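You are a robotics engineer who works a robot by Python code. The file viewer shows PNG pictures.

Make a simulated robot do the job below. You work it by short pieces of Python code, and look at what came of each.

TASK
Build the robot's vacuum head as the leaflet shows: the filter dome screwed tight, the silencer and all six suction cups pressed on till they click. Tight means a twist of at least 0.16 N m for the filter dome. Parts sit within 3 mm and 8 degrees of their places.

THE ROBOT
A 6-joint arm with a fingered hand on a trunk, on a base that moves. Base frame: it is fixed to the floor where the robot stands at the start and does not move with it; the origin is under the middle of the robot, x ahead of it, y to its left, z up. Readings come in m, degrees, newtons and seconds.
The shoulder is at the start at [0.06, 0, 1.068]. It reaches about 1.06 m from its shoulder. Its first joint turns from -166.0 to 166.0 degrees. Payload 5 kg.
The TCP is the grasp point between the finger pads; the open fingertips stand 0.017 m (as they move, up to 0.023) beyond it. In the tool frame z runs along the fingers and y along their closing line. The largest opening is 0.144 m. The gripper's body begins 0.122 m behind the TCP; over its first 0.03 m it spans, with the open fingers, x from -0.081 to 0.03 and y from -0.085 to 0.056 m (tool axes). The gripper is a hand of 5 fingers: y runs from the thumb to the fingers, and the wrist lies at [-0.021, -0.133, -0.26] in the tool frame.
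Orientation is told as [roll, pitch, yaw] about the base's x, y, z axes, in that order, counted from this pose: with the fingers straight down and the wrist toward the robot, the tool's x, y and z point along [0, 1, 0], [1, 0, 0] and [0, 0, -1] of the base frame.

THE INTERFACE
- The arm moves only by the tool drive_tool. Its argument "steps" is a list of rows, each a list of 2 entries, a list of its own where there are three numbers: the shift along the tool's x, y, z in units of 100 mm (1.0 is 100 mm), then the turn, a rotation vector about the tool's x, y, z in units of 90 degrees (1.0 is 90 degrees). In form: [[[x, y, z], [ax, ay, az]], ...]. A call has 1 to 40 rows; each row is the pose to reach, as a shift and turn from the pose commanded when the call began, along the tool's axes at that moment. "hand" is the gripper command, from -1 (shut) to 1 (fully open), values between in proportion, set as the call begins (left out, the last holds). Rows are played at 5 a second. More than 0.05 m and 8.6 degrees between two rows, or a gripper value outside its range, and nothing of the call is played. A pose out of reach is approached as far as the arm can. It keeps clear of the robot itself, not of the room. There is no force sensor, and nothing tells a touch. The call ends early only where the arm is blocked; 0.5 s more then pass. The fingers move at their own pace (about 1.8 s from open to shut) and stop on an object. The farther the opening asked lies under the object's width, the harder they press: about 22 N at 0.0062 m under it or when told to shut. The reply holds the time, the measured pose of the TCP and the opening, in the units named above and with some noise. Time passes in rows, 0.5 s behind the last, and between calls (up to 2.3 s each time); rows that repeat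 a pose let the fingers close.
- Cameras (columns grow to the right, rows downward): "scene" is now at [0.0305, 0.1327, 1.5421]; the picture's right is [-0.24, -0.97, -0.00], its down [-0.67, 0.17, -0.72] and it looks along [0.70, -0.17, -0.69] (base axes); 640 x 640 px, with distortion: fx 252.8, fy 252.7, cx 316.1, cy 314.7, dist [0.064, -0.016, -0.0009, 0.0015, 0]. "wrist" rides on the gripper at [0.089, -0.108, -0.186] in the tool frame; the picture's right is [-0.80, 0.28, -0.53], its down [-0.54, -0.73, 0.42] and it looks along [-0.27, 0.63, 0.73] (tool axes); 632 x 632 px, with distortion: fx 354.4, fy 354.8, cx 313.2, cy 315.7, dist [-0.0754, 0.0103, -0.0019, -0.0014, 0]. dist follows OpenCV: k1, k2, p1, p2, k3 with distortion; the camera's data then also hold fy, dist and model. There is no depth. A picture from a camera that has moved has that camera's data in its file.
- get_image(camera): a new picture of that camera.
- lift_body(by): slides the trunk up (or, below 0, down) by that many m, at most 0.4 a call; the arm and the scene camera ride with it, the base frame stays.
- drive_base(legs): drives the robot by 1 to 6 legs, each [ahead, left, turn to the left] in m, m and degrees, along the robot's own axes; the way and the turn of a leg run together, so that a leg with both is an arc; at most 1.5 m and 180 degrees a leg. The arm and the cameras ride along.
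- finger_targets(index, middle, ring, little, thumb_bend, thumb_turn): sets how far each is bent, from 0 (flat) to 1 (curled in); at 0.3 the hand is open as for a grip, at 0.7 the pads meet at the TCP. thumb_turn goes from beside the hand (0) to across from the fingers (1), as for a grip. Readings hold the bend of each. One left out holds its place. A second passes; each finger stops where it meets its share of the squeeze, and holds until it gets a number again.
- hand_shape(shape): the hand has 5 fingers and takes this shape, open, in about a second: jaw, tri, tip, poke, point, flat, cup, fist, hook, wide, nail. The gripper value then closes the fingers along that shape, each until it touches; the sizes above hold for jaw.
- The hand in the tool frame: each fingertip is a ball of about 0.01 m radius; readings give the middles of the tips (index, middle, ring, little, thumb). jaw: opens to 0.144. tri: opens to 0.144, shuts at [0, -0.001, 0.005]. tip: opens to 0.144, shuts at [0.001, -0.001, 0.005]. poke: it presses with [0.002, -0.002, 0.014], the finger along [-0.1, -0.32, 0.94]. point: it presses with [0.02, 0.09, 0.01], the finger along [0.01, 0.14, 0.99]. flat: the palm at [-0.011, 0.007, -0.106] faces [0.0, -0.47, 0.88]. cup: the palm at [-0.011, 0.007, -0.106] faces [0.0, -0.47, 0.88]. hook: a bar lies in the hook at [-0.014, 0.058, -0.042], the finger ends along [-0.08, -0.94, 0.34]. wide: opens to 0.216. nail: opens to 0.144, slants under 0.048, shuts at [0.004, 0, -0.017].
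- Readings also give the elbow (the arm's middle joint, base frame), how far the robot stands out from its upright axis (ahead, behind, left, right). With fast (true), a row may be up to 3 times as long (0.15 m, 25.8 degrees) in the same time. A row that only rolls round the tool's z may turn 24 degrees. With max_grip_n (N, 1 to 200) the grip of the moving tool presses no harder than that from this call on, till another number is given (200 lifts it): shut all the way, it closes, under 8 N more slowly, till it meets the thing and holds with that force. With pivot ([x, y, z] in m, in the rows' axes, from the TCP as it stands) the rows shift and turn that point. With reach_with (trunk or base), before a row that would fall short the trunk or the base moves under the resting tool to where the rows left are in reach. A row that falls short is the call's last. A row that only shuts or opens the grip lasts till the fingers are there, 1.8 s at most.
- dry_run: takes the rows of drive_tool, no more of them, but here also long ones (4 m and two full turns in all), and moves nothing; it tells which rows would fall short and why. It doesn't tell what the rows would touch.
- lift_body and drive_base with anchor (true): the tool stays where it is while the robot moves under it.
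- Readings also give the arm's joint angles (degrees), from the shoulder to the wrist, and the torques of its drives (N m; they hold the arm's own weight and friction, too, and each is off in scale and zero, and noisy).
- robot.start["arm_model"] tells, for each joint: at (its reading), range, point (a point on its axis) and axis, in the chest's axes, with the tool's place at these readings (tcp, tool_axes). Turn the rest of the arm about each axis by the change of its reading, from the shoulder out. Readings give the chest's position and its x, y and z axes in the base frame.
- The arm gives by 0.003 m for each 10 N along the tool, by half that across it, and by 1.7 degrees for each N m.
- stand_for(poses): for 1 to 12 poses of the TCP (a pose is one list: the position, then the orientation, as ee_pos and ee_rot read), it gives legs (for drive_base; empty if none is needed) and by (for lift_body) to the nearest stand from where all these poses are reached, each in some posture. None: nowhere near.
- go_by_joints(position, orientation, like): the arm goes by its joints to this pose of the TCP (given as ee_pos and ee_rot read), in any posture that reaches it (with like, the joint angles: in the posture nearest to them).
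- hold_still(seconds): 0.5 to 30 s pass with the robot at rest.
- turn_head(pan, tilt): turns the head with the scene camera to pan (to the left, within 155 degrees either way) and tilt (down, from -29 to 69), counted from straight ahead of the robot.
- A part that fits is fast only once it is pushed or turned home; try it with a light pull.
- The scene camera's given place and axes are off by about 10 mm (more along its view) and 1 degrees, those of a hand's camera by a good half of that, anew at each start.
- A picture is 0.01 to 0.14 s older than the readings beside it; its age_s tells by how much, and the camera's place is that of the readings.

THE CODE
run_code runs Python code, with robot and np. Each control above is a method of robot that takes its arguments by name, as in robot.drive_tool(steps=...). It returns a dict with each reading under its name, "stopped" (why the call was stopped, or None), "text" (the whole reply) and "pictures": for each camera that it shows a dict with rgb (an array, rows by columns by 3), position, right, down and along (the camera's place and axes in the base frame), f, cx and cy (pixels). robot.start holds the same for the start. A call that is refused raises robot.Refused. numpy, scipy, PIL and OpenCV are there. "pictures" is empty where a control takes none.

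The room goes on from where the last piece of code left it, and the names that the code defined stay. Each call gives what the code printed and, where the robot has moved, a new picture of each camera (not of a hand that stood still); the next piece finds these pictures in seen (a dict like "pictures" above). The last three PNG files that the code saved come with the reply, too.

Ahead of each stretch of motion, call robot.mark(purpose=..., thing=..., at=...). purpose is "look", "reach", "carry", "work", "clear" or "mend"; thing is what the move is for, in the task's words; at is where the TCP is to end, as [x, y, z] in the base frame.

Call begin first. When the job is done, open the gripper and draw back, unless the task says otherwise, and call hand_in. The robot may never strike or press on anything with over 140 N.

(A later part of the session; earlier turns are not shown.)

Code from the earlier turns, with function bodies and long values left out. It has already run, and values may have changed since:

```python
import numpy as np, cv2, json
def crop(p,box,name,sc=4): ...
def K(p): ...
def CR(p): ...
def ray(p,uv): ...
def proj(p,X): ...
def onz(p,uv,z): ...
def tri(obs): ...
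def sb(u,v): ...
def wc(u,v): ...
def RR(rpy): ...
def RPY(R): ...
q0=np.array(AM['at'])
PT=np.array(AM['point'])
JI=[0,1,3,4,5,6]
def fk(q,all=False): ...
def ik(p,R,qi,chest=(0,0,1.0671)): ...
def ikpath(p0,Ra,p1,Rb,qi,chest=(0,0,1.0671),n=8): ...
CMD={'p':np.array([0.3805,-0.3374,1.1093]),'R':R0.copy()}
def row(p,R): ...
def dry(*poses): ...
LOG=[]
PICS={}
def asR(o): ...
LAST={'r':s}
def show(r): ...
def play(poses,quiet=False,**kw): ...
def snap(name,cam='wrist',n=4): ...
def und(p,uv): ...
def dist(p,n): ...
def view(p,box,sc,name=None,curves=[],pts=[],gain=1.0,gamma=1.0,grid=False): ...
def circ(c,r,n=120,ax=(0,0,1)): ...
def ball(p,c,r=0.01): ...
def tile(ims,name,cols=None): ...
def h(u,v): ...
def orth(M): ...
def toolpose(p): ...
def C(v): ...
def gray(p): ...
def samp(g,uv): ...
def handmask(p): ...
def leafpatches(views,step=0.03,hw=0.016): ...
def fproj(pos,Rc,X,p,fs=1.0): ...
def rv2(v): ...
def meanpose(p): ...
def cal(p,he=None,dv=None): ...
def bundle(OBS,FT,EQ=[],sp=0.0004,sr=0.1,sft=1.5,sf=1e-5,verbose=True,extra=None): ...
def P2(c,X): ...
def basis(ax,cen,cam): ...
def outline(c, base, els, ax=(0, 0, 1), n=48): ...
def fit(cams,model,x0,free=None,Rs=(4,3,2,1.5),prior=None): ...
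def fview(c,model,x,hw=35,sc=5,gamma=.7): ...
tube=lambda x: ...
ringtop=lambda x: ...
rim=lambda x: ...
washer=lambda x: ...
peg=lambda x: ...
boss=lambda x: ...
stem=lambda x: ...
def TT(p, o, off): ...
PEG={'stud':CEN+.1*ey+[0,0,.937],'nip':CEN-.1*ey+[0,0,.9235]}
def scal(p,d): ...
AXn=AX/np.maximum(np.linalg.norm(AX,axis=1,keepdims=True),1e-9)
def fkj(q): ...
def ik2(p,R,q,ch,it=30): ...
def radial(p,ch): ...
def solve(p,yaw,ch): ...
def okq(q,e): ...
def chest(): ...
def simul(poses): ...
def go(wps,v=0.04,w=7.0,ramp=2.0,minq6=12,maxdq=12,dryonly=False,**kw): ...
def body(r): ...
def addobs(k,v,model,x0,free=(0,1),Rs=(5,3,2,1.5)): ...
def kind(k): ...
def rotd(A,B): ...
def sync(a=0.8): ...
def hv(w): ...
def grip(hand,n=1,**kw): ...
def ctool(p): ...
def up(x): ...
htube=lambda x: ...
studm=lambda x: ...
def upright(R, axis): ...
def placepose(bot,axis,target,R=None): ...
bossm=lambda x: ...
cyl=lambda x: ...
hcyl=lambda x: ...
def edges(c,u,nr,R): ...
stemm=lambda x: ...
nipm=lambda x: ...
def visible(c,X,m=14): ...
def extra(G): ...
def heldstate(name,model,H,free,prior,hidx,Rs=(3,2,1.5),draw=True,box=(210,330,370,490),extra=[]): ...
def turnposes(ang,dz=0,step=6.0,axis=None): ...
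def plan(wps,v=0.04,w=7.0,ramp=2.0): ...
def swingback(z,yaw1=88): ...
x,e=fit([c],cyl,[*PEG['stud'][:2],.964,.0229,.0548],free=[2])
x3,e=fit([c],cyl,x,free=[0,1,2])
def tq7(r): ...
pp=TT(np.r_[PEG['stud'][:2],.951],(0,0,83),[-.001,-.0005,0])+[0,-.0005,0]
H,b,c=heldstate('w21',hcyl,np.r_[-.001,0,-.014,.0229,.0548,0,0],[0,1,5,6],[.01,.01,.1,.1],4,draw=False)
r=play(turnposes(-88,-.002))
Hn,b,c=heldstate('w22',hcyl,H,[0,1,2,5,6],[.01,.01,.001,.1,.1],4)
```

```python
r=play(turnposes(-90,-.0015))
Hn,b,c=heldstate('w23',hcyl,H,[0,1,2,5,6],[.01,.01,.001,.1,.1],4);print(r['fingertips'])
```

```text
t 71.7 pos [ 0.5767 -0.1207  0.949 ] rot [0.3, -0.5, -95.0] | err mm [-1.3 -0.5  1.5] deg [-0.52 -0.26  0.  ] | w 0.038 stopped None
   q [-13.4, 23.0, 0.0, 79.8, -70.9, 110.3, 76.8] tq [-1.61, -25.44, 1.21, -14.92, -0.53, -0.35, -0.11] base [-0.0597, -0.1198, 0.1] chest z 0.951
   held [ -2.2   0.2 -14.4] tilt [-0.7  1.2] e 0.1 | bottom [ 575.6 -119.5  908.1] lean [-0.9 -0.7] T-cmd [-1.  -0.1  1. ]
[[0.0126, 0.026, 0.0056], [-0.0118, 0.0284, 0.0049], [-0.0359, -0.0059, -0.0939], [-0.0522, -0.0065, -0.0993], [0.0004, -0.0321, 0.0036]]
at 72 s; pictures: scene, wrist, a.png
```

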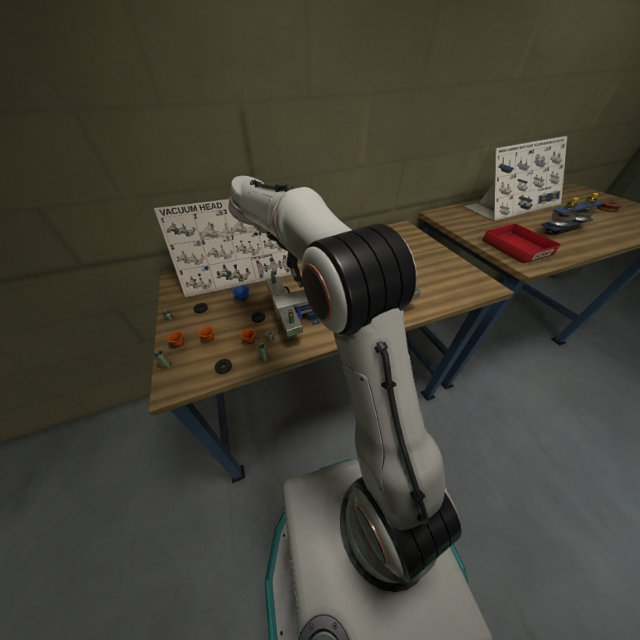

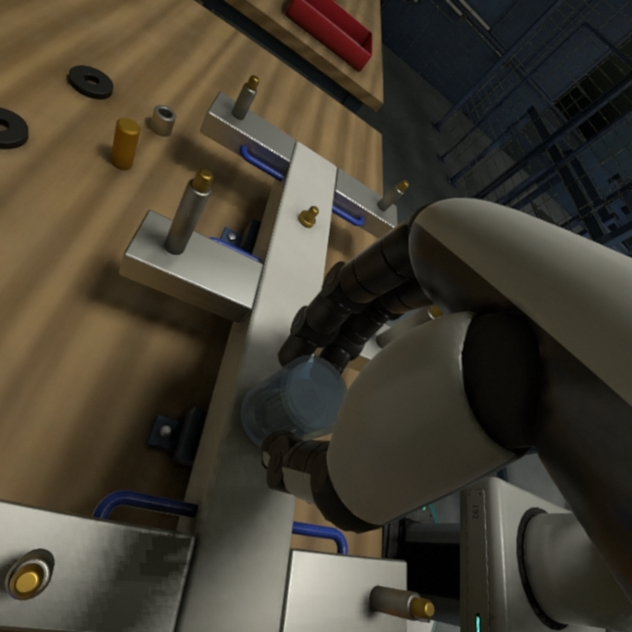

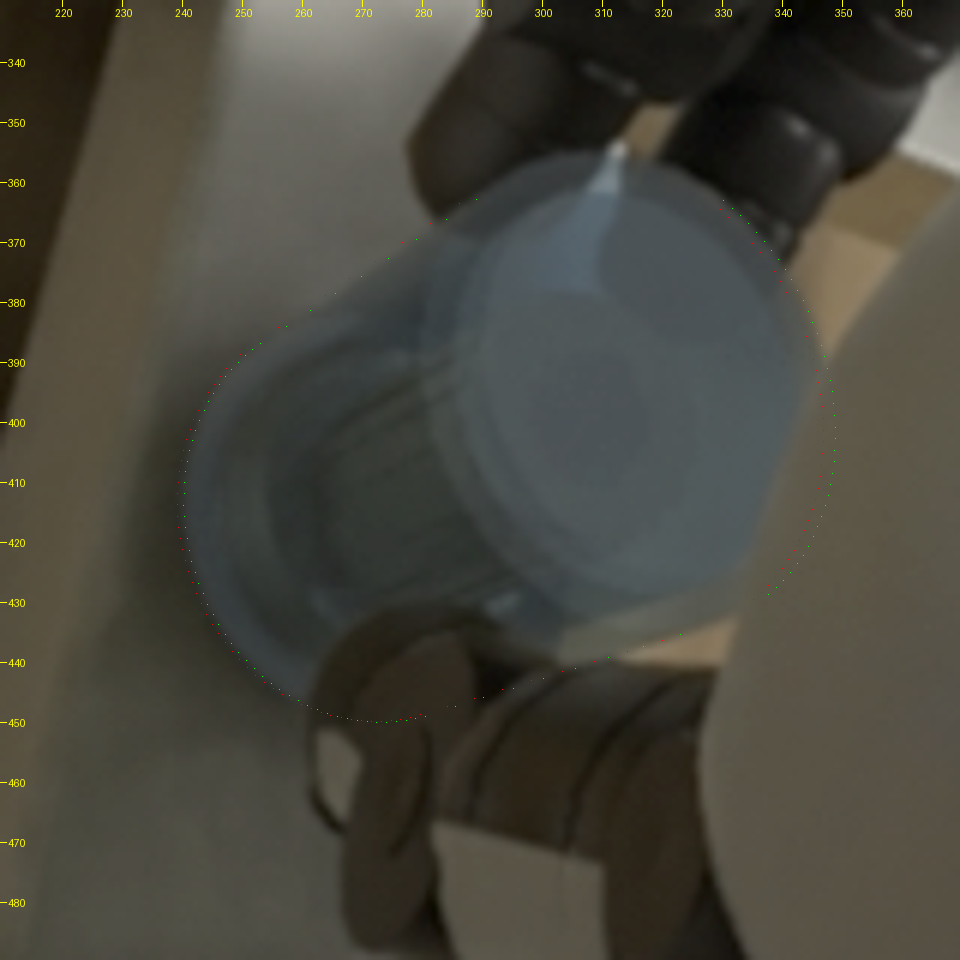

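```python
r=grip(hv(.070));sync()
r=swingback(.949,82)
p=snap('w24');c=C('w24')
x,e=fit([c],cyl,[*PEG['stud'][:2],.963,.0229,.0548],free=[2]);print(x,e)
view(c,(210,330,370,490),6,'b.png',curves=[outline(c,*cyl(x),n=120)[0]],gamma=.7,grid=True)
pp=TT(np.r_[PEG['stud'][:2],.949],(0,0,82),[-.001,-.0005,0])+[0,-.0005,0]
r=go([(pp,(0,0,82),.003)],ramp=1,hand=-1,max_grip_n=12,quiet=True)
if r['gripper_width']>.04: r=grip(-1)
H,b,c=heldstate('w25',hcyl,np.r_[-.001,0,-(x[2]-.949),.0229,.0548,0,0],[0,1,5,6],[.01,.01,.1,.1],4,draw=False)
r=play(turnposes(-88,-.002))
Hn,b,c=heldstate('w26',hcyl,H,[0,1,2,5,6],[.01,.01,.001,.1,.1],4);print(r['fingertips'])
```

```text
t 73.3 pos [ 0.5787 -0.1186  0.9476] rot [0.0, -0.3, -95.1] | err mm [0.7 1.6 0.1] deg [-0.3   0.03 -0.1 ] | w 0.0699 stopped None
   q [-13.4, 23.2, 0.0, 79.6, -70.7, 110.4, 76.6] tq [0.97, -26.99, 0.92, -15.87, -2.07, -0.22, -0.03] base [-0.0596, -0.1198, 0.1] chest z 0.9509
   tips [[0.0124, 0.045, 0.0064], [-0.0121, 0.045, 0.0042], [-0.0001, -0.0458, 0.0038]]
t 79.0 pos [ 0.5768 -0.1204  0.9492] rot [0.2, -0.3, 81.9] | err mm [ 0.7 -1.   0.2] deg [ 0.33  0.16 -0.1 ] | w 0.0704 stopped None
   q [13.4, 24.9, 0.0, 77.0, 6.1, 100.9, -132.6] tq [1.04, -28.13, 1.15, -16.35, 2.34, 1.74, 0.03] base [-0.0596, -0.1198, 0.1] chest z 0.9509
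[ 0.577  -0.1201  0.9648  0.0229  0.0548] 0.14138835579942516
t 80.5 pos [ 0.5769 -0.1204  0.9493] rot [0.2, -0.1, 81.8] | err mm [ 0.8 -0.5  0.3] deg [ 0.13  0.18 -0.2 ] | w 0.0395 stopped None
   q [13.4, 24.9, 0.0, 77.0, 6.0, 100.9, -132.4] tq [1.24, -28.58, 1.23, -16.22, 2.26, 1.53, -0.06] base [-0.0596, -0.1198, 0.1] chest z 0.9509
   tips [[0.013, 0.029, 0.0052], [-0.0124, 0.0311, 0.0055], [-0.0006, -0.0327, 0.0049]]
   held [ -1.1   0.5 -15.8] tilt [0.5 0.7] e 0.08 | bottom [ 577.4 -120.2  909.7] lean [-0.2  0.6] T-cmd [-0.1 -0.  -0.3]
t 84.1 pos [ 0.5777 -0.1196  0.9488] rot [0.3, 0.1, -6.0] | err mm [ 0.6 -0.5  1.8] deg [ 0.31  0.07 -0.  ] | w 0.0377 stopped None
   q [1.3, 0.4, 0.0, 108.6, -14.8, 39.7, -2.6] tq [0.9, -19.99, 1.25, -16.92, -0.48, -1.64, -0.1] base [-0.0596, -0.1198, 0.1] chest z 0.951
   held [ -0.7  -0.8 -16.4] tilt [ 0.2 -0.1] e 0.05 | bottom [ 576.7 -119.6  909.5] lean [-0. -0.] T-cmd [0.4 0.2 0.9]
[[0.0126, 0.0264, 0.0061], [-0.0126, 0.0283, 0.0048], [-0.0353, -0.0077, -0.0917], [-0.0539, -0.008, -0.1008], [-0.0002, -0.0311, 0.0039]]
at 84 s; pictures: scene, wrist, b.png, a.png
```

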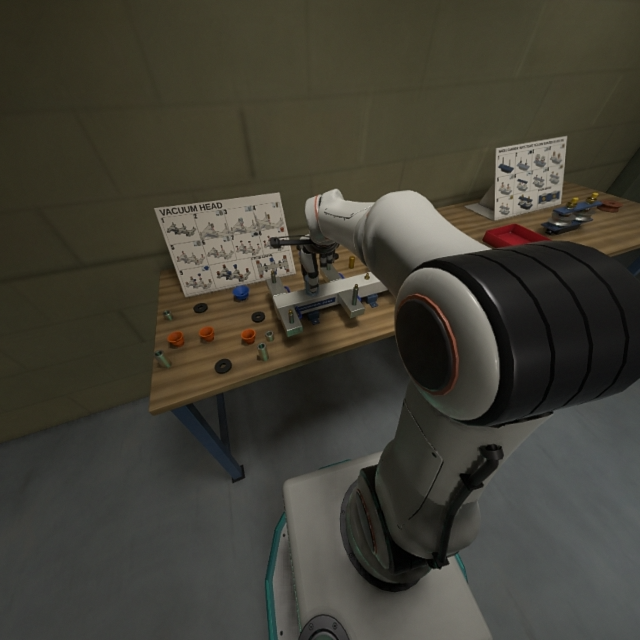

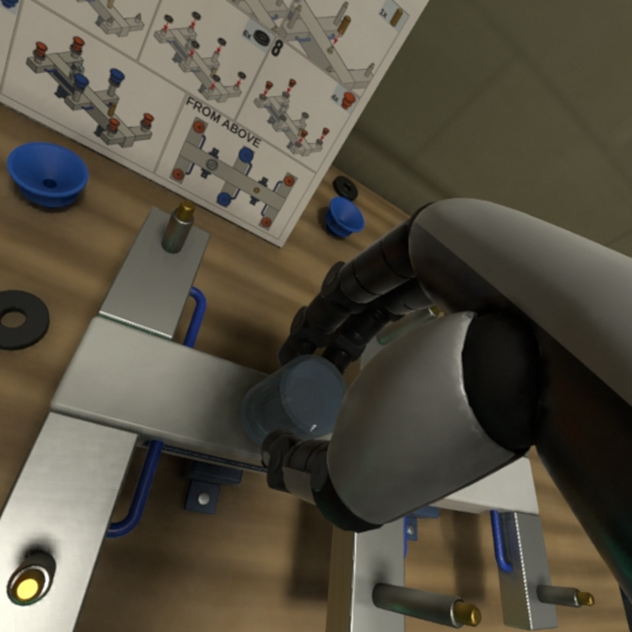

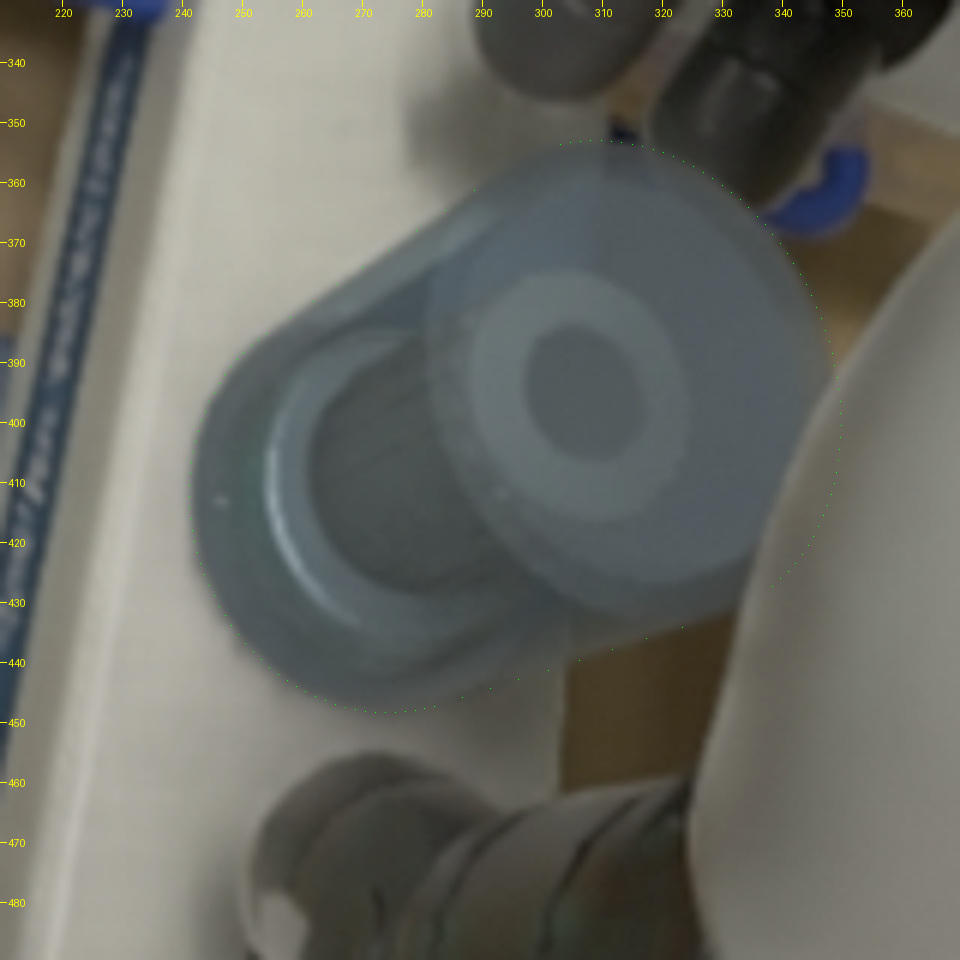

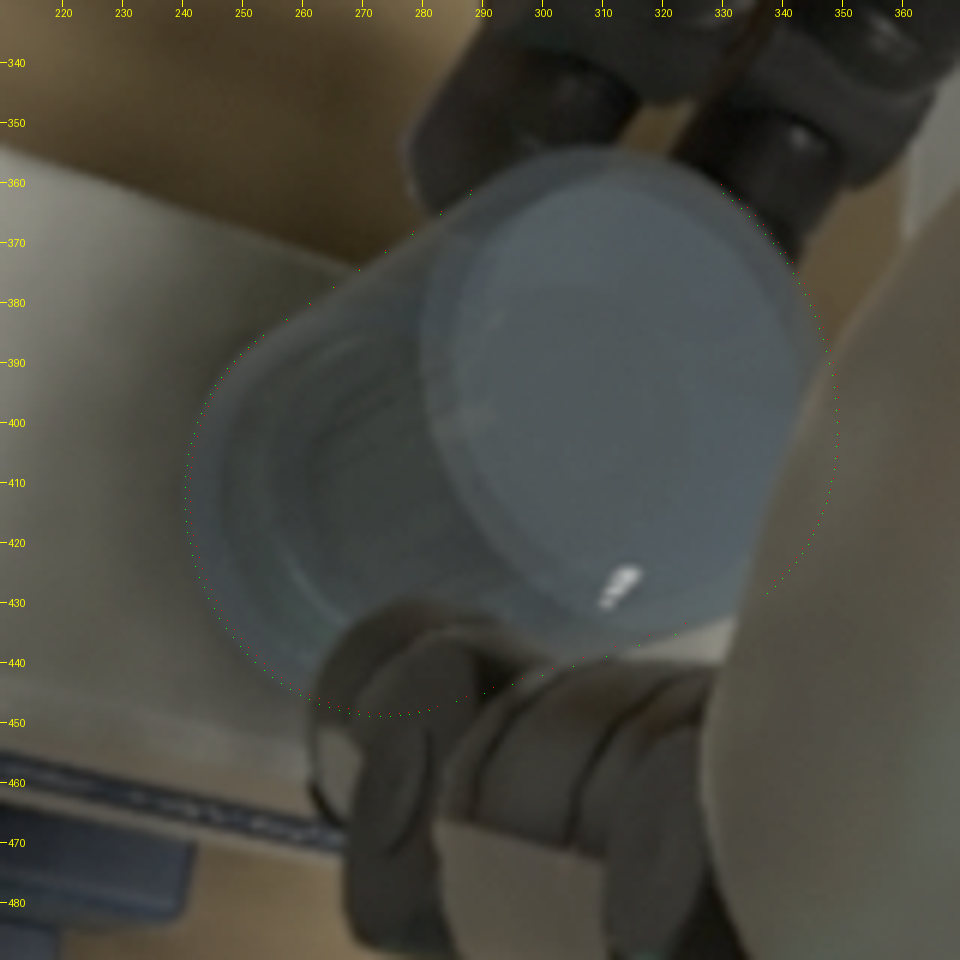

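```python
def domez(v,draw=False):
    c=C(v);xf,e1=fit([c],ringtop,[*PEG['stud'][:2],.952,.0127,.0071],free=[0,1],Rs=(4,3,2,1.5))
    xd,e2=fit([c],lambda x:(x[:3],[('c',0,x[3],95,215),('s',0,-x[4],x[3],(-1,)),('c',-x[4],x[3],-80,25)]),[*PEG['stud'][:2],.964,.0229,.0548],free=[0,1],Rs=(3,2,1.5))
    d=(xd[:3]-c['position']);hd=d[:2]/np.linalg.norm(d[:2]);k=np.linalg.norm(d[:2])/(-d[2]+.02)
    dz=((xd[:2]-xf[:2])@hd)/k
    print(v,'filter',((xf[:2]-PEG['stud'][:2])*1e3).round(2),'dome',((xd[:2]-PEG['stud'][:2])*1e3).round(2),'dz',round(dz*1e3,2),round(e1,2),round(e2,2))
for v in ['w16','w17','w20','w21','w24','w25']: domez(v)
```

```text
w16 filter [0.89 0.59] dome [1.3 0.3] dz 0.09 0.21 0.09
w17 filter [1.96 2.1 ] dome [1.89 1.19] dz -1.01 0.16 0.08
w20 filter [1.1  1.06] dome [0.91 0.36] dz -0.92 0.25 0.14
w21 filter [1.01 1.79] dome [0.85 0.8 ] dz -1.22 0.24 0.12
w24 filter [0.91 1.76] dome [0.36 0.29] dz -2.08 0.19 0.07
w25 filter [0.99 1.81] dome [0.47 0.37] dz -2.02 0.15 0.1
at 84 s; pictures: none, as the robot has not moved
```

```python
def regrip(z,name,N=8):
    r=grip(hv(.066),quiet=True);sync()
    r=swingback(z,82)
    p=snap(name);c=C(name);domez(name)
    x,e=fit([c],cyl,[*PEG['stud'][:2],z+.015,.0229,.0548],free=[2]);print('top',x[2].round(4))
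    pp=TT(np.r_[PEG['stud'][:2],z],(0,0,82),[-.001,-.0005,0])+[0,-.0005,0]
    r=go([(pp,(0,0,82),.003)],ramp=1,hand=-1,max_grip_n=N,quiet=True)
    if r['gripper_width']>.042: r=grip(-1,quiet=True)
    return r
r=play(turnposes(-89,-.0005),max_grip_n=8);print(r['fingertips'])
```

```text
t 87.5 pos [ 0.5779 -0.1202  0.9477] rot [0.0, -0.1, -94.9] | err mm [-0.1 -0.   1.2] deg [-0.1   0.01  0.1 ] | w 0.0393 stopped None
   q [-13.2, 22.9, 0.0, 80.2, -70.4, 109.5, 77.0] tq [0.56, -25.99, 1.31, -15.26, -1.88, -0.35, -0.01] base [-0.0597, -0.1198, 0.1] chest z 0.951
[[0.0113, 0.0253, 0.0064], [-0.0113, 0.0275, 0.0046], [-0.0361, -0.0062, -0.0925], [-0.0539, -0.008, -0.1008], [0.0002, -0.0319, 0.0026]]
at 88 s; pictures: scene, wrist
```

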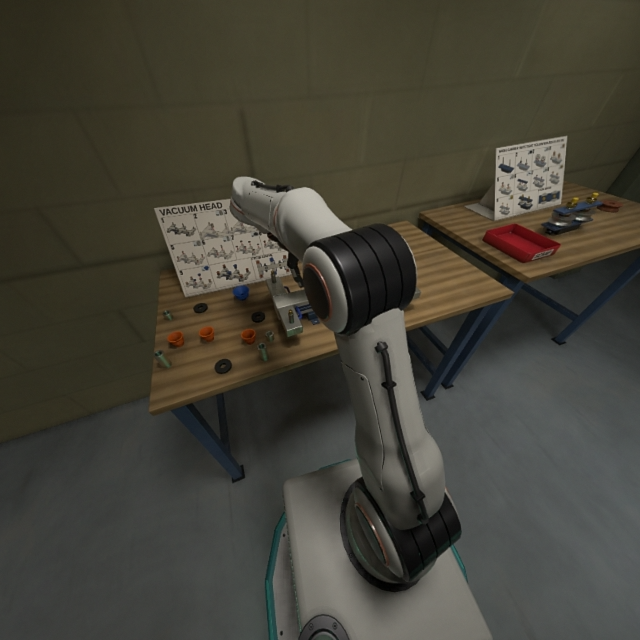

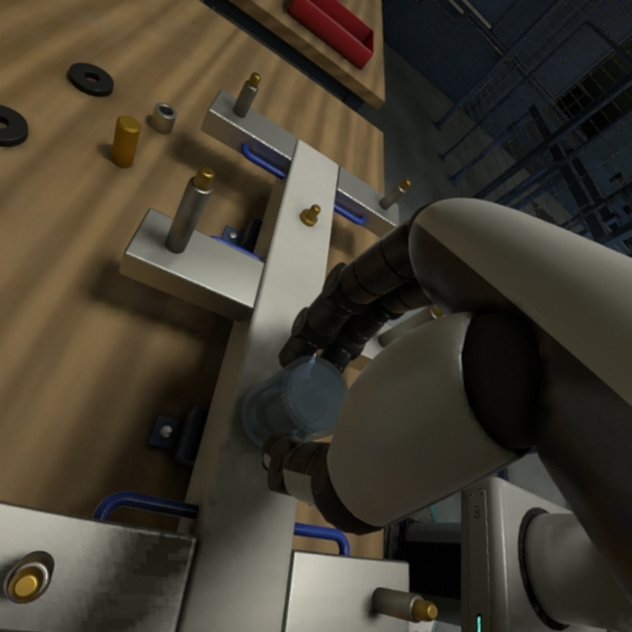

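```python
regrip(.948,'w27')
r=play(turnposes(-88,-.0015));print(r['fingertips'][:2],r['fingertips'][4])
```

```text
tips [[0.0115, 0.0432, 0.0052], [-0.0119, 0.042, 0.0049], [0.0002, -0.0447, 0.0042]]
t 94.9 pos [ 0.5753 -0.1192  0.9487] rot [0.0, -0.2, 82.1] | err mm [-0.8  0.2  0.7] deg [ 0.2  -0.03  0.1 ] | w 0.0667 stopped None
   q [13.3, 24.7, 0.0, 77.3, 6.3, 100.6, -132.6] tq [1.29, -28.03, 1.3, -16.38, 2.35, 1.69, 0.02] base [-0.0596, -0.1198, 0.1] chest z 0.9509
w27 filter [0.26 0.82] dome [-0.69 -1.09] dz -2.98 0.18 0.1
top 0.9623
   tips [[0.0121, 0.0269, 0.0058], [-0.0122, 0.0271, 0.0054], [-0.0002, -0.0318, 0.0037]]
t 100.0 pos [ 0.578  -0.1191  0.9472] rot [-0.1, 0.0, -6.3] | err mm [0.9 0.  0.7] deg [-0.1   0.01 -0.3 ] | w 0.0371 stopped None
   q [0.8, 0.5, 0.0, 108.6, -16.3, 39.6, -0.8] tq [-1.5, -19.97, 1.32, -18.75, 0.76, -1.58, 0.21] base [-0.0597, -0.1199, 0.1] chest z 0.951
[[0.012, 0.0262, 0.0059], [-0.0122, 0.0271, 0.0054]] [-0.0002, -0.0318, 0.0037]
at 100 s; pictures: scene, wrist
```

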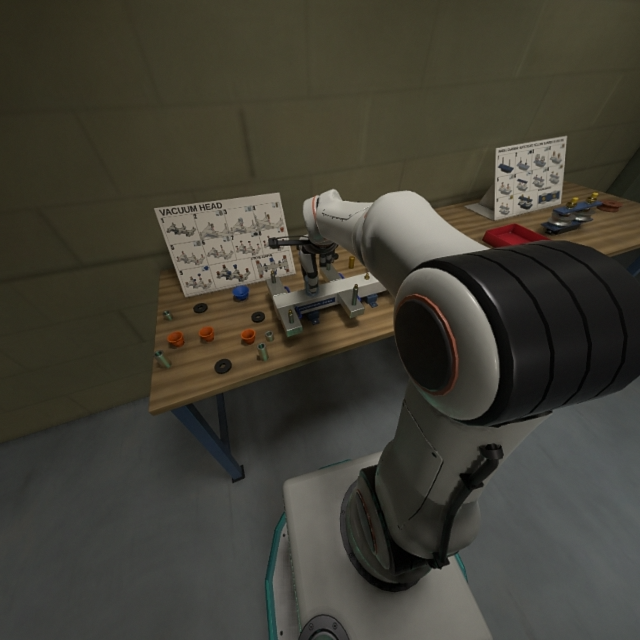

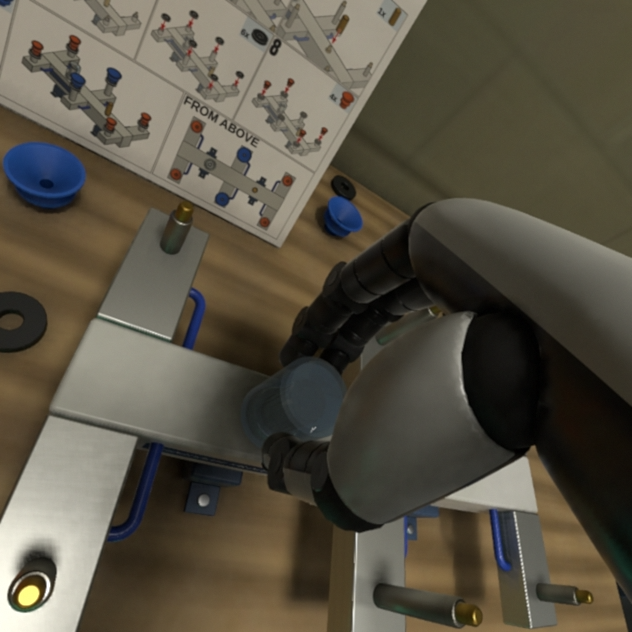

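```python
def greg(q):
    R=np.eye(3);t=np.zeros(3);ps=[];zs=[];Rs=[]
    for i in JI:
        ps.append(R@PT[i]+t);zs.append(R@AXn[i]);Ri=rv2(AXn[i]*np.radians(q[i]-q0[i]));t=t+R@(PT[i]-Ri@PT[i]);R=R@Ri;Rs.append(R)
    Y=np.zeros((6,6,4));g_=np.array([0,0,9.81])
    for j in range(6):
        for k in range(j,6):
            Y[j,k,0]=zs[j]@np.cross(ps[k]-ps[j],g_)
            for a in range(3): Y[j,k,1+a]=zs[j]@np.cross(Rs[k][:,a],g_)
    return Y.reshape(6,24)
SIG=np.array([.35,.5,.35,.1,.1,.06])
FREE=[l[2] for l in LOG if l[2]['gripper_width']>.04]+[LOG[i][2] for i in range(len(LOG)) if LOG[i][2]['gripper_width']<=.04 and LOG[i][2]['ee_pos'][2]>.96]
def fitgrav(FREE):
    A=np.vstack([np.c_[greg(np.array(d['joint angles'])),np.eye(6)]/SIG[:,None] for d in FREE]);b=np.concatenate([np.array(d['joint torques'])[JI]/SIG for d in FREE])
    th=np.linalg.solve(A.T@A+1e-2*np.eye(30),A.T@b);print(len(FREE),'res',((A@th-b).reshape(-1,6)*SIG).std(0));return th
GTH=fitgrav(FREE)
def wrench(d,mxy=.15):
    q=np.array(d['joint angles']);te=np.array(d['joint torques'])[JI]-np.c_[greg(q),np.eye(6)]@GTH;J=fkj(q)[2]
    A=J.T/SIG[:,None];Pm=np.linalg.inv(A.T@A+np.diag([1e-4,1e-4,1e-4,1/mxy**2,1/mxy**2,1e-2]));w=Pm@A.T@(te/SIG)
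    return w,np.sqrt(np.diag(Pm))   # what the hand exerts
for l in LOG[-22:]:
    w,sd=wrench(l[2]);print(l[2]['t'],l[2]['gripper_width'],l[2]['ee_rot'][2],w.round(2),sd[[2,5]].round(2))
r=play(turnposes(-89,-.0007));print(wrench(r)[0].round(2))
```

```text
24 res [0.3412 0.3532 0.3535 0.0628 0.0754 0.0666]
46.1 0.0367 88.0 [-0.14  0.57  0.11 -0.16  0.01 -0.1 ] [0.61 0.11]
47.5 0.0367 87.9 [-0.32 -0.09  0.86 -0.06  0.    0.08] [0.61 0.11]
48.2 0.0362 87.9 [-0.29  1.62 -6.47 -0.07 -0.05 -0.02] [0.61 0.11]
51.7 0.0362 0.2 [ 2.    0.87 -2.44 -0.08 -0.    0.03] [0.69 0.13]
55.4 0.036 -94.7 [ 2.5  -0.38 -3.57  0.01 -0.04  0.12] [0.64 0.1 ]
57.6 0.0715 -94.7 [-0.19 -0.26 -0.16  0.05  0.06  0.1 ] [0.64 0.1 ]
63.1 0.0716 83.0 [-0.08 -0.03  0.09 -0.04  0.04 -0.09] [0.61 0.11]
63.9 0.0533 82.9 [ 0.22  0.42 -0.42 -0.03 -0.03 -0.1 ] [0.61 0.11]
64.6 0.0366 82.9 [-0.11 -2.22 -1.08  0.01 -0.01  0.06] [0.61 0.11]
68.3 0.0374 -5.1 [-1.37  1.77 -1.81  0.03  0.07 -0.  ] [0.69 0.12]
71.7 0.038 -95.0 [ 1.5   4.19 -4.13  0.08 -0.02  0.08] [0.64 0.1 ]
73.3 0.0699 -95.1 [-0.24 -0.35 -0.17  0.02  0.04  0.01] [0.64 0.1 ]
79.0 0.0704 81.9 [-0.55 -0.43  0.3   0.06  0.03  0.03] [0.61 0.11]
79.8 0.0545 81.8 [ 0.27  0.18 -0.03 -0.04  0.   -0.  ] [0.61 0.11]
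80.5 0.0395 81.8 [-0.23 -0.85  0.26  0.05 -0.02  0.07] [0.61 0.11]
84.1 0.0377 -6.0 [-0.7  -1.04 -2.06 -0.13 -0.05 -0.02] [0.69 0.12]
87.5 0.0393 -94.9 [ 0.56  0.07 -2.04 -0.03  0.01  0.03] [0.64 0.1 ]
89.2 0.0667 -94.9 [ 0.21  0.02 -0.46 -0.04 -0.04  0.03] [0.64 0.1 ]
94.9 0.0667 82.1 [-0.4  -0.68  0.32  0.1   0.02  0.02] [0.61 0.11]
95.7 0.0463 81.9 [ 0.14 -0.04 -0.23  0.03 -0.05 -0.05] [0.61 0.11]
96.4 0.0367 81.9 [-0.46 -1.08  0.42  0.03  0.01 -0.01] [0.61 0.11]
100.0 0.0371 -6.3 [ 0.55  3.92 -0.44  0.02  0.07 -0.01] [0.69 0.12]
t 103.4 pos [ 0.5781 -0.1194  0.9466] rot [0.1, -0.1, -95.0] | err mm [0.1 0.8 0.8] deg [-0.11 -0.09  0.  ] | w 0.0351 stopped None
   q [-13.3, 23.1, 0.0, 79.9, -70.5, 109.9, 76.9] tq [-1.45, -26.48, 1.04, -16.58, -1.03, -1.29, 0.19] base [-0.0597, -0.1198, 0.1] chest z 0.951
[ 5.85  4.1  -2.94  0.11 -0.05  0.02]
at 103 s; pictures: scene, wrist
```

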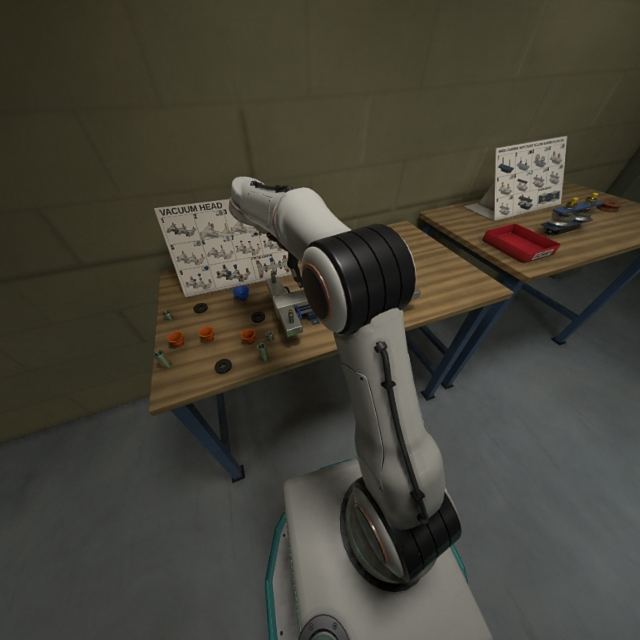

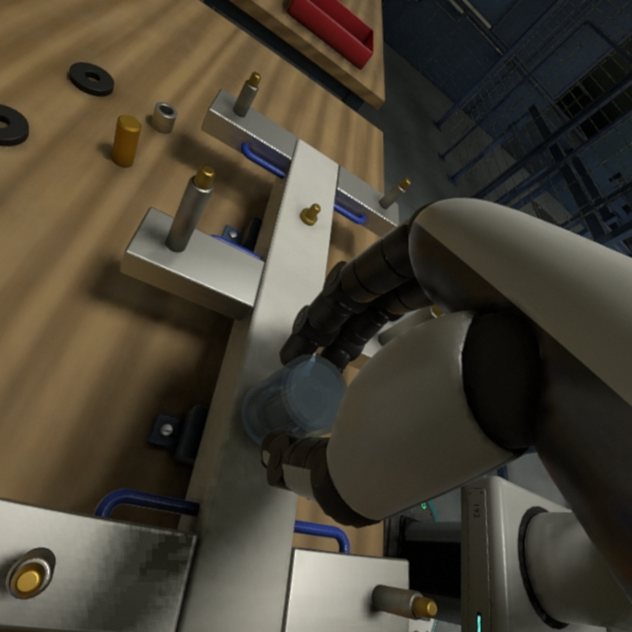

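```python
def W(r=None):
    w=wrench(r or LAST['r'])[0];print('   F',w[:3].round(1),'M',w[3:].round(2));return w
regrip(.947,'w28');W()
r=play(turnposes(-88,-.0015));W();print(r['fingertips'][:2],r['fingertips'][4])
```

```text
tips [[0.0129, 0.0427, 0.0059], [-0.0115, 0.0434, 0.0061], [-0.0004, -0.044, 0.0048]]
t 110.9 pos [ 0.5765 -0.1211  0.9476] rot [0.0, 0.3, 82.0] | err mm [ 0.4 -1.7  0.6] deg [-0.3   0.04  0.  ] | w 0.0648 stopped None
   q [13.2, 24.8, 0.0, 77.3, 6.0, 100.2, -132.3] tq [0.22, -27.53, 1.11, -16.24, 2.38, 1.61, 0.02] base [-0.0596, -0.1198, 0.1] chest z 0.9509
w28 filter [1.34 1.27] dome [ 0.1  -1.11] dz -3.78 0.18 0.05
top 0.9625
   tips [[0.0132, 0.027, 0.0068], [-0.0115, 0.0284, 0.0054], [0.0, -0.0315, 0.0045]]
   F [ 0.2 -0.3 -0.5] M [-0.01  0.02 -0.03]
t 116.2 pos [ 0.5774 -0.1187  0.9464] rot [0.1, -0.4, -6.2] | err mm [0.3 0.4 0.9] deg [ 0.06 -0.41 -0.2 ] | w 0.0338 stopped None
   q [0.8, 0.1, 0.0, 109.3, -15.8, 38.8, -0.7] tq [-1.86, -19.69, 1.26, -17.45, 0.8, -1.32, 0.2] base [-0.0596, -0.1199, 0.1] chest z 0.951
   F [-0.6  4.4 -1.5] M [-0.01  0.   -0.01]
[[0.0128, 0.0268, 0.0062], [-0.0115, 0.0284, 0.0054]] [0.0, -0.0308, 0.0053]
at 116 s; pictures: scene, wrist
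```

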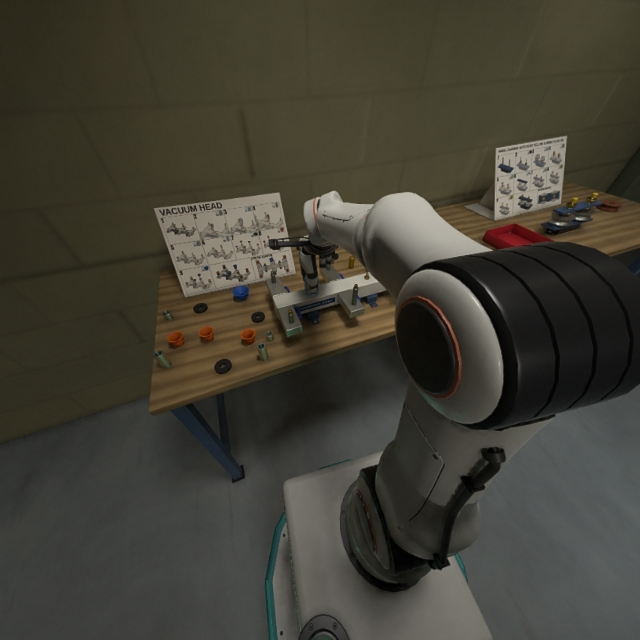

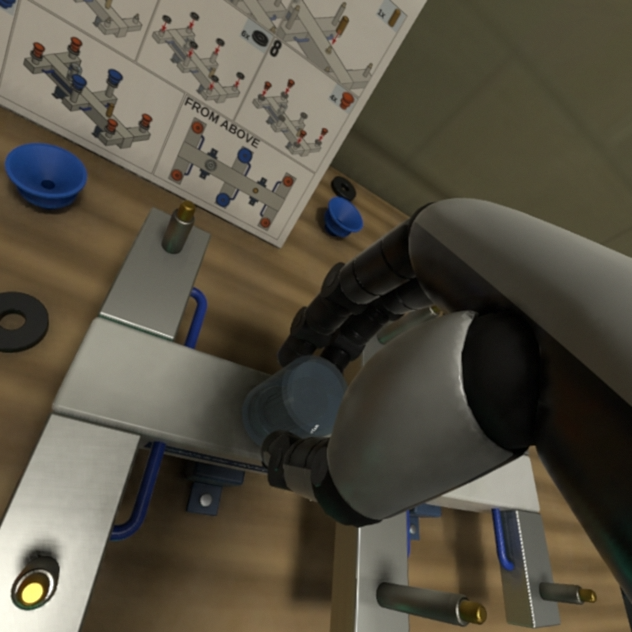

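```python
r=play(turnposes(-89,-.0005));W();print(r['fingertips'][:2],r['fingertips'][4])
```

```text
t 119.6 pos [ 0.5783 -0.1204  0.9462] rot [0.4, -0.1, -95.1] | err mm [ 0.3 -0.2  1.2] deg [-0.13 -0.39 -0.1 ] | w 0.0339 stopped None
   q [-13.3, 22.7, 0.0, 80.6, -70.1, 109.1, 77.6] tq [-0.48, -25.93, 0.99, -15.97, -1.44, -0.33, 0.02] base [-0.0596, -0.1198, 0.1] chest z 0.951
   F [ 1.4  2.1 -1.6] M [-0.01  0.04 -0.05]
[[0.0134, 0.0273, 0.0057], [-0.0115, 0.0284, 0.0054]] [0.0006, -0.0307, 0.0049]
at 120 s; pictures: scene, wrist
```

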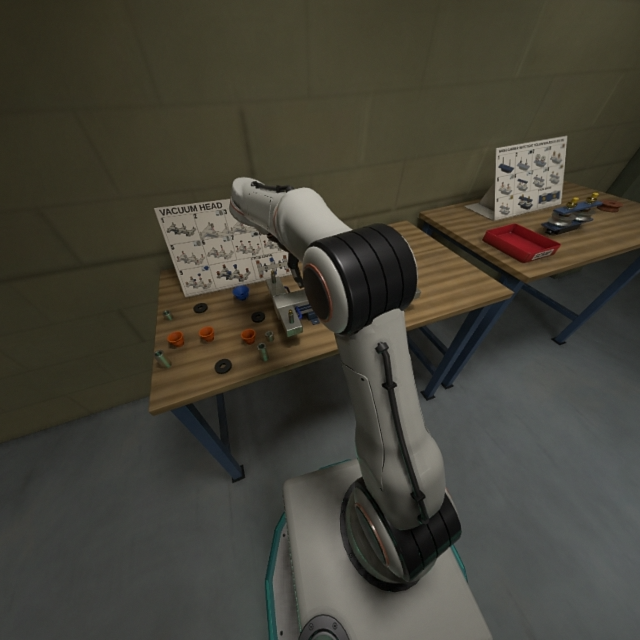

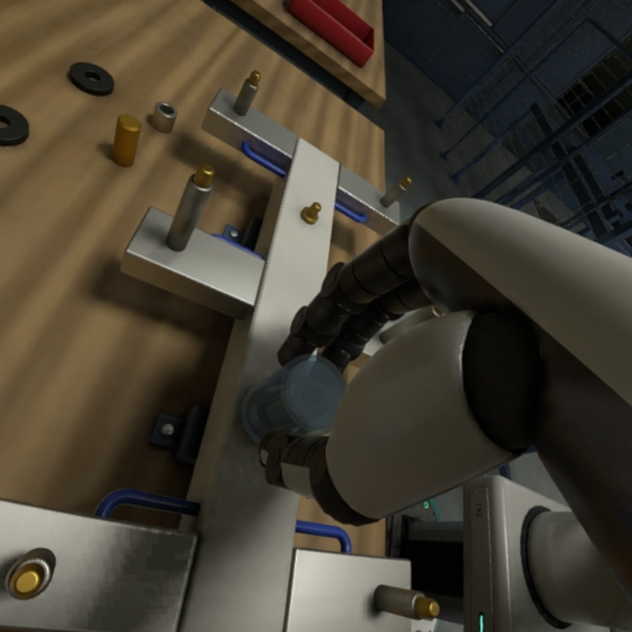

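```python
regrip(.946,'w29');W()
r=play(turnposes(-88,-.001));W();print(r['fingertips'][:2],r['fingertips'][4])
```

```text
tips [[0.0121, 0.0423, 0.0065], [-0.0114, 0.0424, 0.0065], [0.0004, -0.0448, 0.005]]
t 127.1 pos [ 0.5746 -0.1194  0.9473] rot [0.0, -0.4, 81.9] | err mm [-1.5  0.   1.3] deg [ 0.4  -0.06 -0.1 ] | w 0.0655 stopped None
   q [13.3, 24.4, 0.0, 78.0, 6.6, 100.0, -132.6] tq [-0.33, -27.7, 1.32, -16.9, 2.26, 1.64, 0.03] base [-0.0596, -0.1198, 0.1] chest z 0.951
w29 filter [0.68 1.37] dome [-0.94 -1.37] dz -4.48 0.15 0.12
top 0.961
   F [-0.5  0.  -0.7] M [-0.01 -0.11 -0.1 ]
t 131.6 pos [ 0.5782 -0.1191  0.9447] rot [0.1, -0.3, -5.9] | err mm [ 1.1  0.  -0.3] deg [ 0.07 -0.31  0.1 ] | w 0.0358 stopped None
   q [1.1, 0.2, 0.0, 109.2, -15.0, 38.8, -1.9] tq [1.54, -20.66, 1.44, -19.06, -0.19, -2.17, -0.08] base [-0.0596, -0.1198, 0.1] chest z 0.9509
   F [ 1.1 -1.3  0.2] M [0.06 0.01 0.1 ]
[[0.0114, 0.0277, 0.0061], [-0.0118, 0.0277, 0.0047]] [0.0003, -0.0314, 0.0048]
at 132 s; pictures: scene, wrist
```

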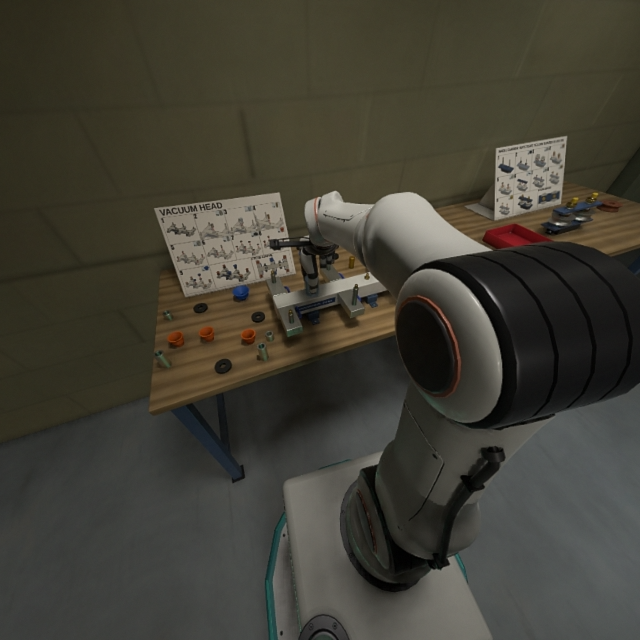

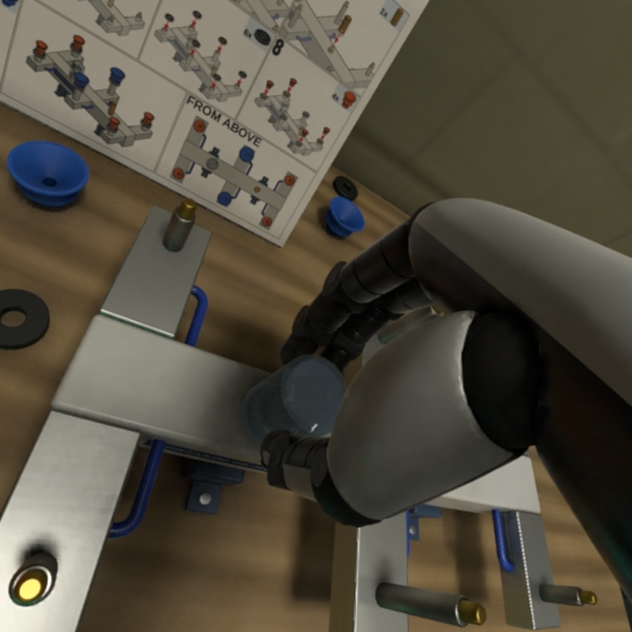

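```python
r=play(turnposes(-89,-.0008));W();print(r['fingertips'][:2],r['fingertips'][4])
```

```text
t 135.2 pos [ 0.5773 -0.1198  0.9456] rot [0.2, -0.2, -94.7] | err mm [-0.7  0.4  1.4] deg [-0.22 -0.18  0.3 ] | w 0.0356 stopped None
   q [-13.3, 22.8, 0.0, 80.5, -70.2, 109.0, 77.4] tq [1.58, -25.67, 1.45, -15.52, -1.94, 0.01, 0.08] base [-0.0596, -0.1198, 0.1] chest z 0.951
   F [-0.1 -0.9 -1.7] M [ 0.05  0.08 -0.19]
[[0.0119, 0.026, 0.0066], [-0.0118, 0.0277, 0.0047]] [0.0003, -0.0314, 0.0048]
at 135 s; pictures: scene, wrist
```

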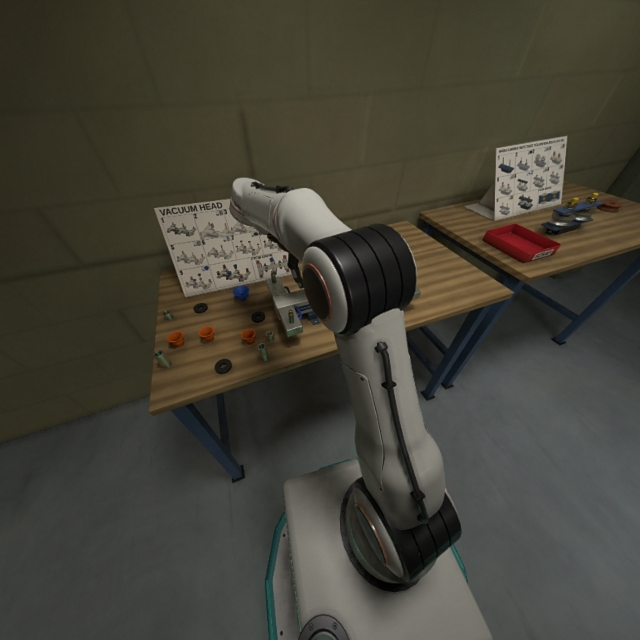

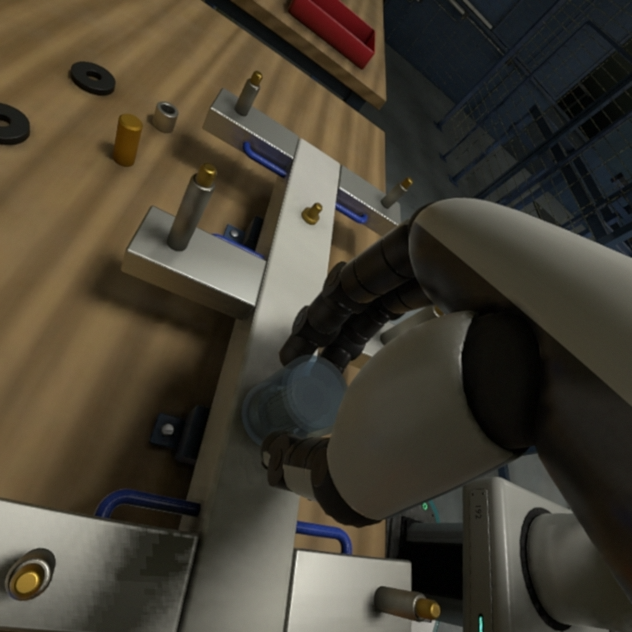

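```python
r=grip(hv(.066),quiet=True);W();sync()
r=swingback(.945,50)
pp=TT(np.r_[PEG['stud'][:2],.945],(0,0,50),[-.001,-.0005,0])
r=go([(pp,(0,0,50),.003)],ramp=1,hand=-1,max_grip_n=10,quiet=True)
if r['gripper_width']>.042: r=grip(-1,quiet=True)
W();print(r['fingertips'][:2],r['fingertips'][4]);snap('w30')
r=play(turnposes(-40,-.0005,step=5));W();print(r['fingertips'][:2],r['fingertips'][4]);snap('w31')
tile([view(PICS[k],(220,320,370,500),4,gamma=.6) for k in ['w30','w31']],'a.png')
```

```text
tips [[0.013, 0.0433, 0.0055], [-0.0124, 0.0431, 0.0056], [-0.0014, -0.0436, 0.005]]
   F [-0.3 -0.4  0.2] M [ 0.03  0.03 -0.02]
t 141.9 pos [ 0.5765 -0.1197  0.945 ] rot [0.0, 0.1, 50.3] | err mm [-0.1 -0.7 -0. ] deg [-0.08  0.06  0.3 ] | w 0.0645 stopped None
   q [13.0, 12.8, 0.0, 94.1, 18.4, 71.2, -98.6] tq [1.24, -24.93, 1.29, -17.02, 2.27, 0.55, -0.03] base [-0.0596, -0.1198, 0.1] chest z 0.9509
   tips [[0.012, 0.0276, 0.0058], [-0.012, 0.0285, 0.0051], [-0.0001, -0.0325, 0.0046]]
   F [-0.2  0.8  0.7] M [-0.11 -0.01 -0.05]
[[0.012, 0.0276, 0.0058], [-0.012, 0.0285, 0.0051]] [-0.0001, -0.0325, 0.0046]
t 146.5 pos [ 0.5772 -0.118   0.9452] rot [0.2, -0.1, 10.3] | err mm [-0.2  1.   0.7] deg [ 0.21 -0.06  0.3 ] | w 0.0355 stopped None
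   q [5.8, 2.0, 0.0, 107.2, 6.2, 41.8, -37.5] tq [0.23, -21.47, 1.05, -18.98, 1.35, -1.69, 0.26] base [-0.0596, -0.1198, 0.1] chest z 0.951
   F [ 2.5  1.4 -0.1] M [ 0.05 -0.03 -0.18]
[[0.0127, 0.0256, 0.0046], [-0.0127, 0.0276, 0.0056]] [-0.0017, -0.0317, 0.0044]
at 146 s; pictures: scene, wrist, a.png
```

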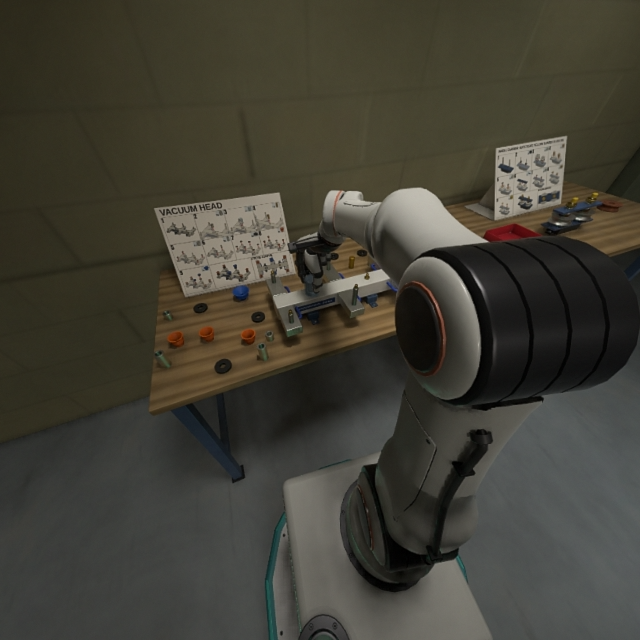

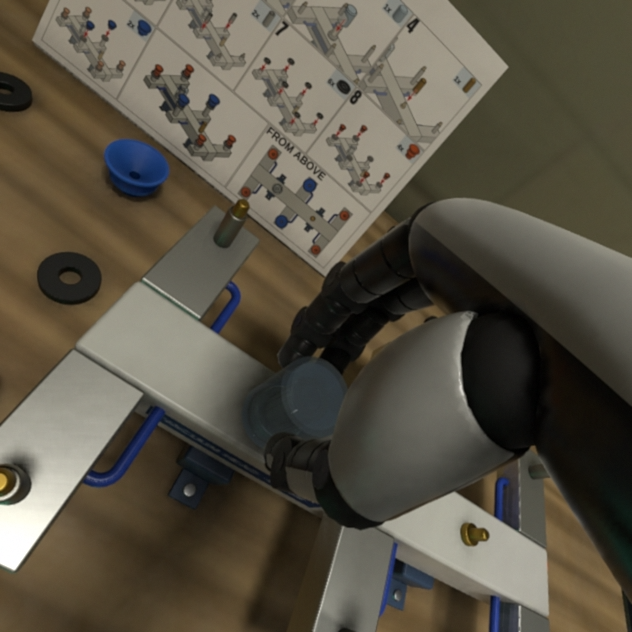

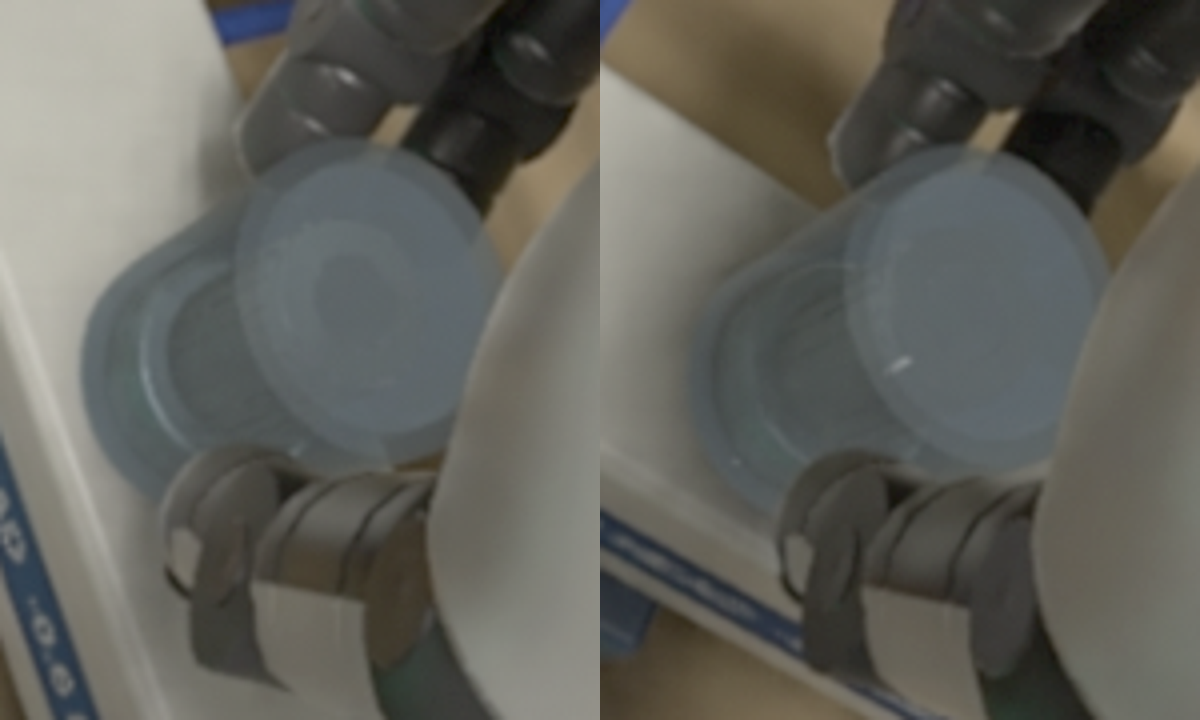

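```python
ps=turnposes(-22,0,step=4)
r=play([(CMD['p'].copy(),CMD['R'].copy())]+ps,hand=-1,max_grip_n=18);W();print(r['fingertips'][:2],r['fingertips'][4]);snap('w32')
tile([view(PICS[k],(220,320,370,500),4,gamma=.6) for k in ['w31','w32']],'a.png')
```

```text
t 148.6 pos [ 0.577  -0.1139  0.9451] rot [0.4, -0.2, -10.9] | err mm [-0.7  5.3  0.6] deg [ 0.35 -0.28  1.1 ] | w 0.0327 stopped None
   q [-0.8, 0.3, 0.0, 109.1, -22.2, 40.0, 9.2] tq [5.3, -19.71, 1.59, -19.22, -1.49, -1.65, 0.14] base [-0.0596, -0.1197, 0.1] chest z 0.9509
   F [ 0.5 -7.   0.1] M [-0.01  0.12 -0.59]
[[0.0126, 0.0229, 0.005], [-0.0133, 0.0292, 0.0055]] [0.0043, -0.0293, 0.005]
at 149 s; pictures: scene, wrist, a.png
```

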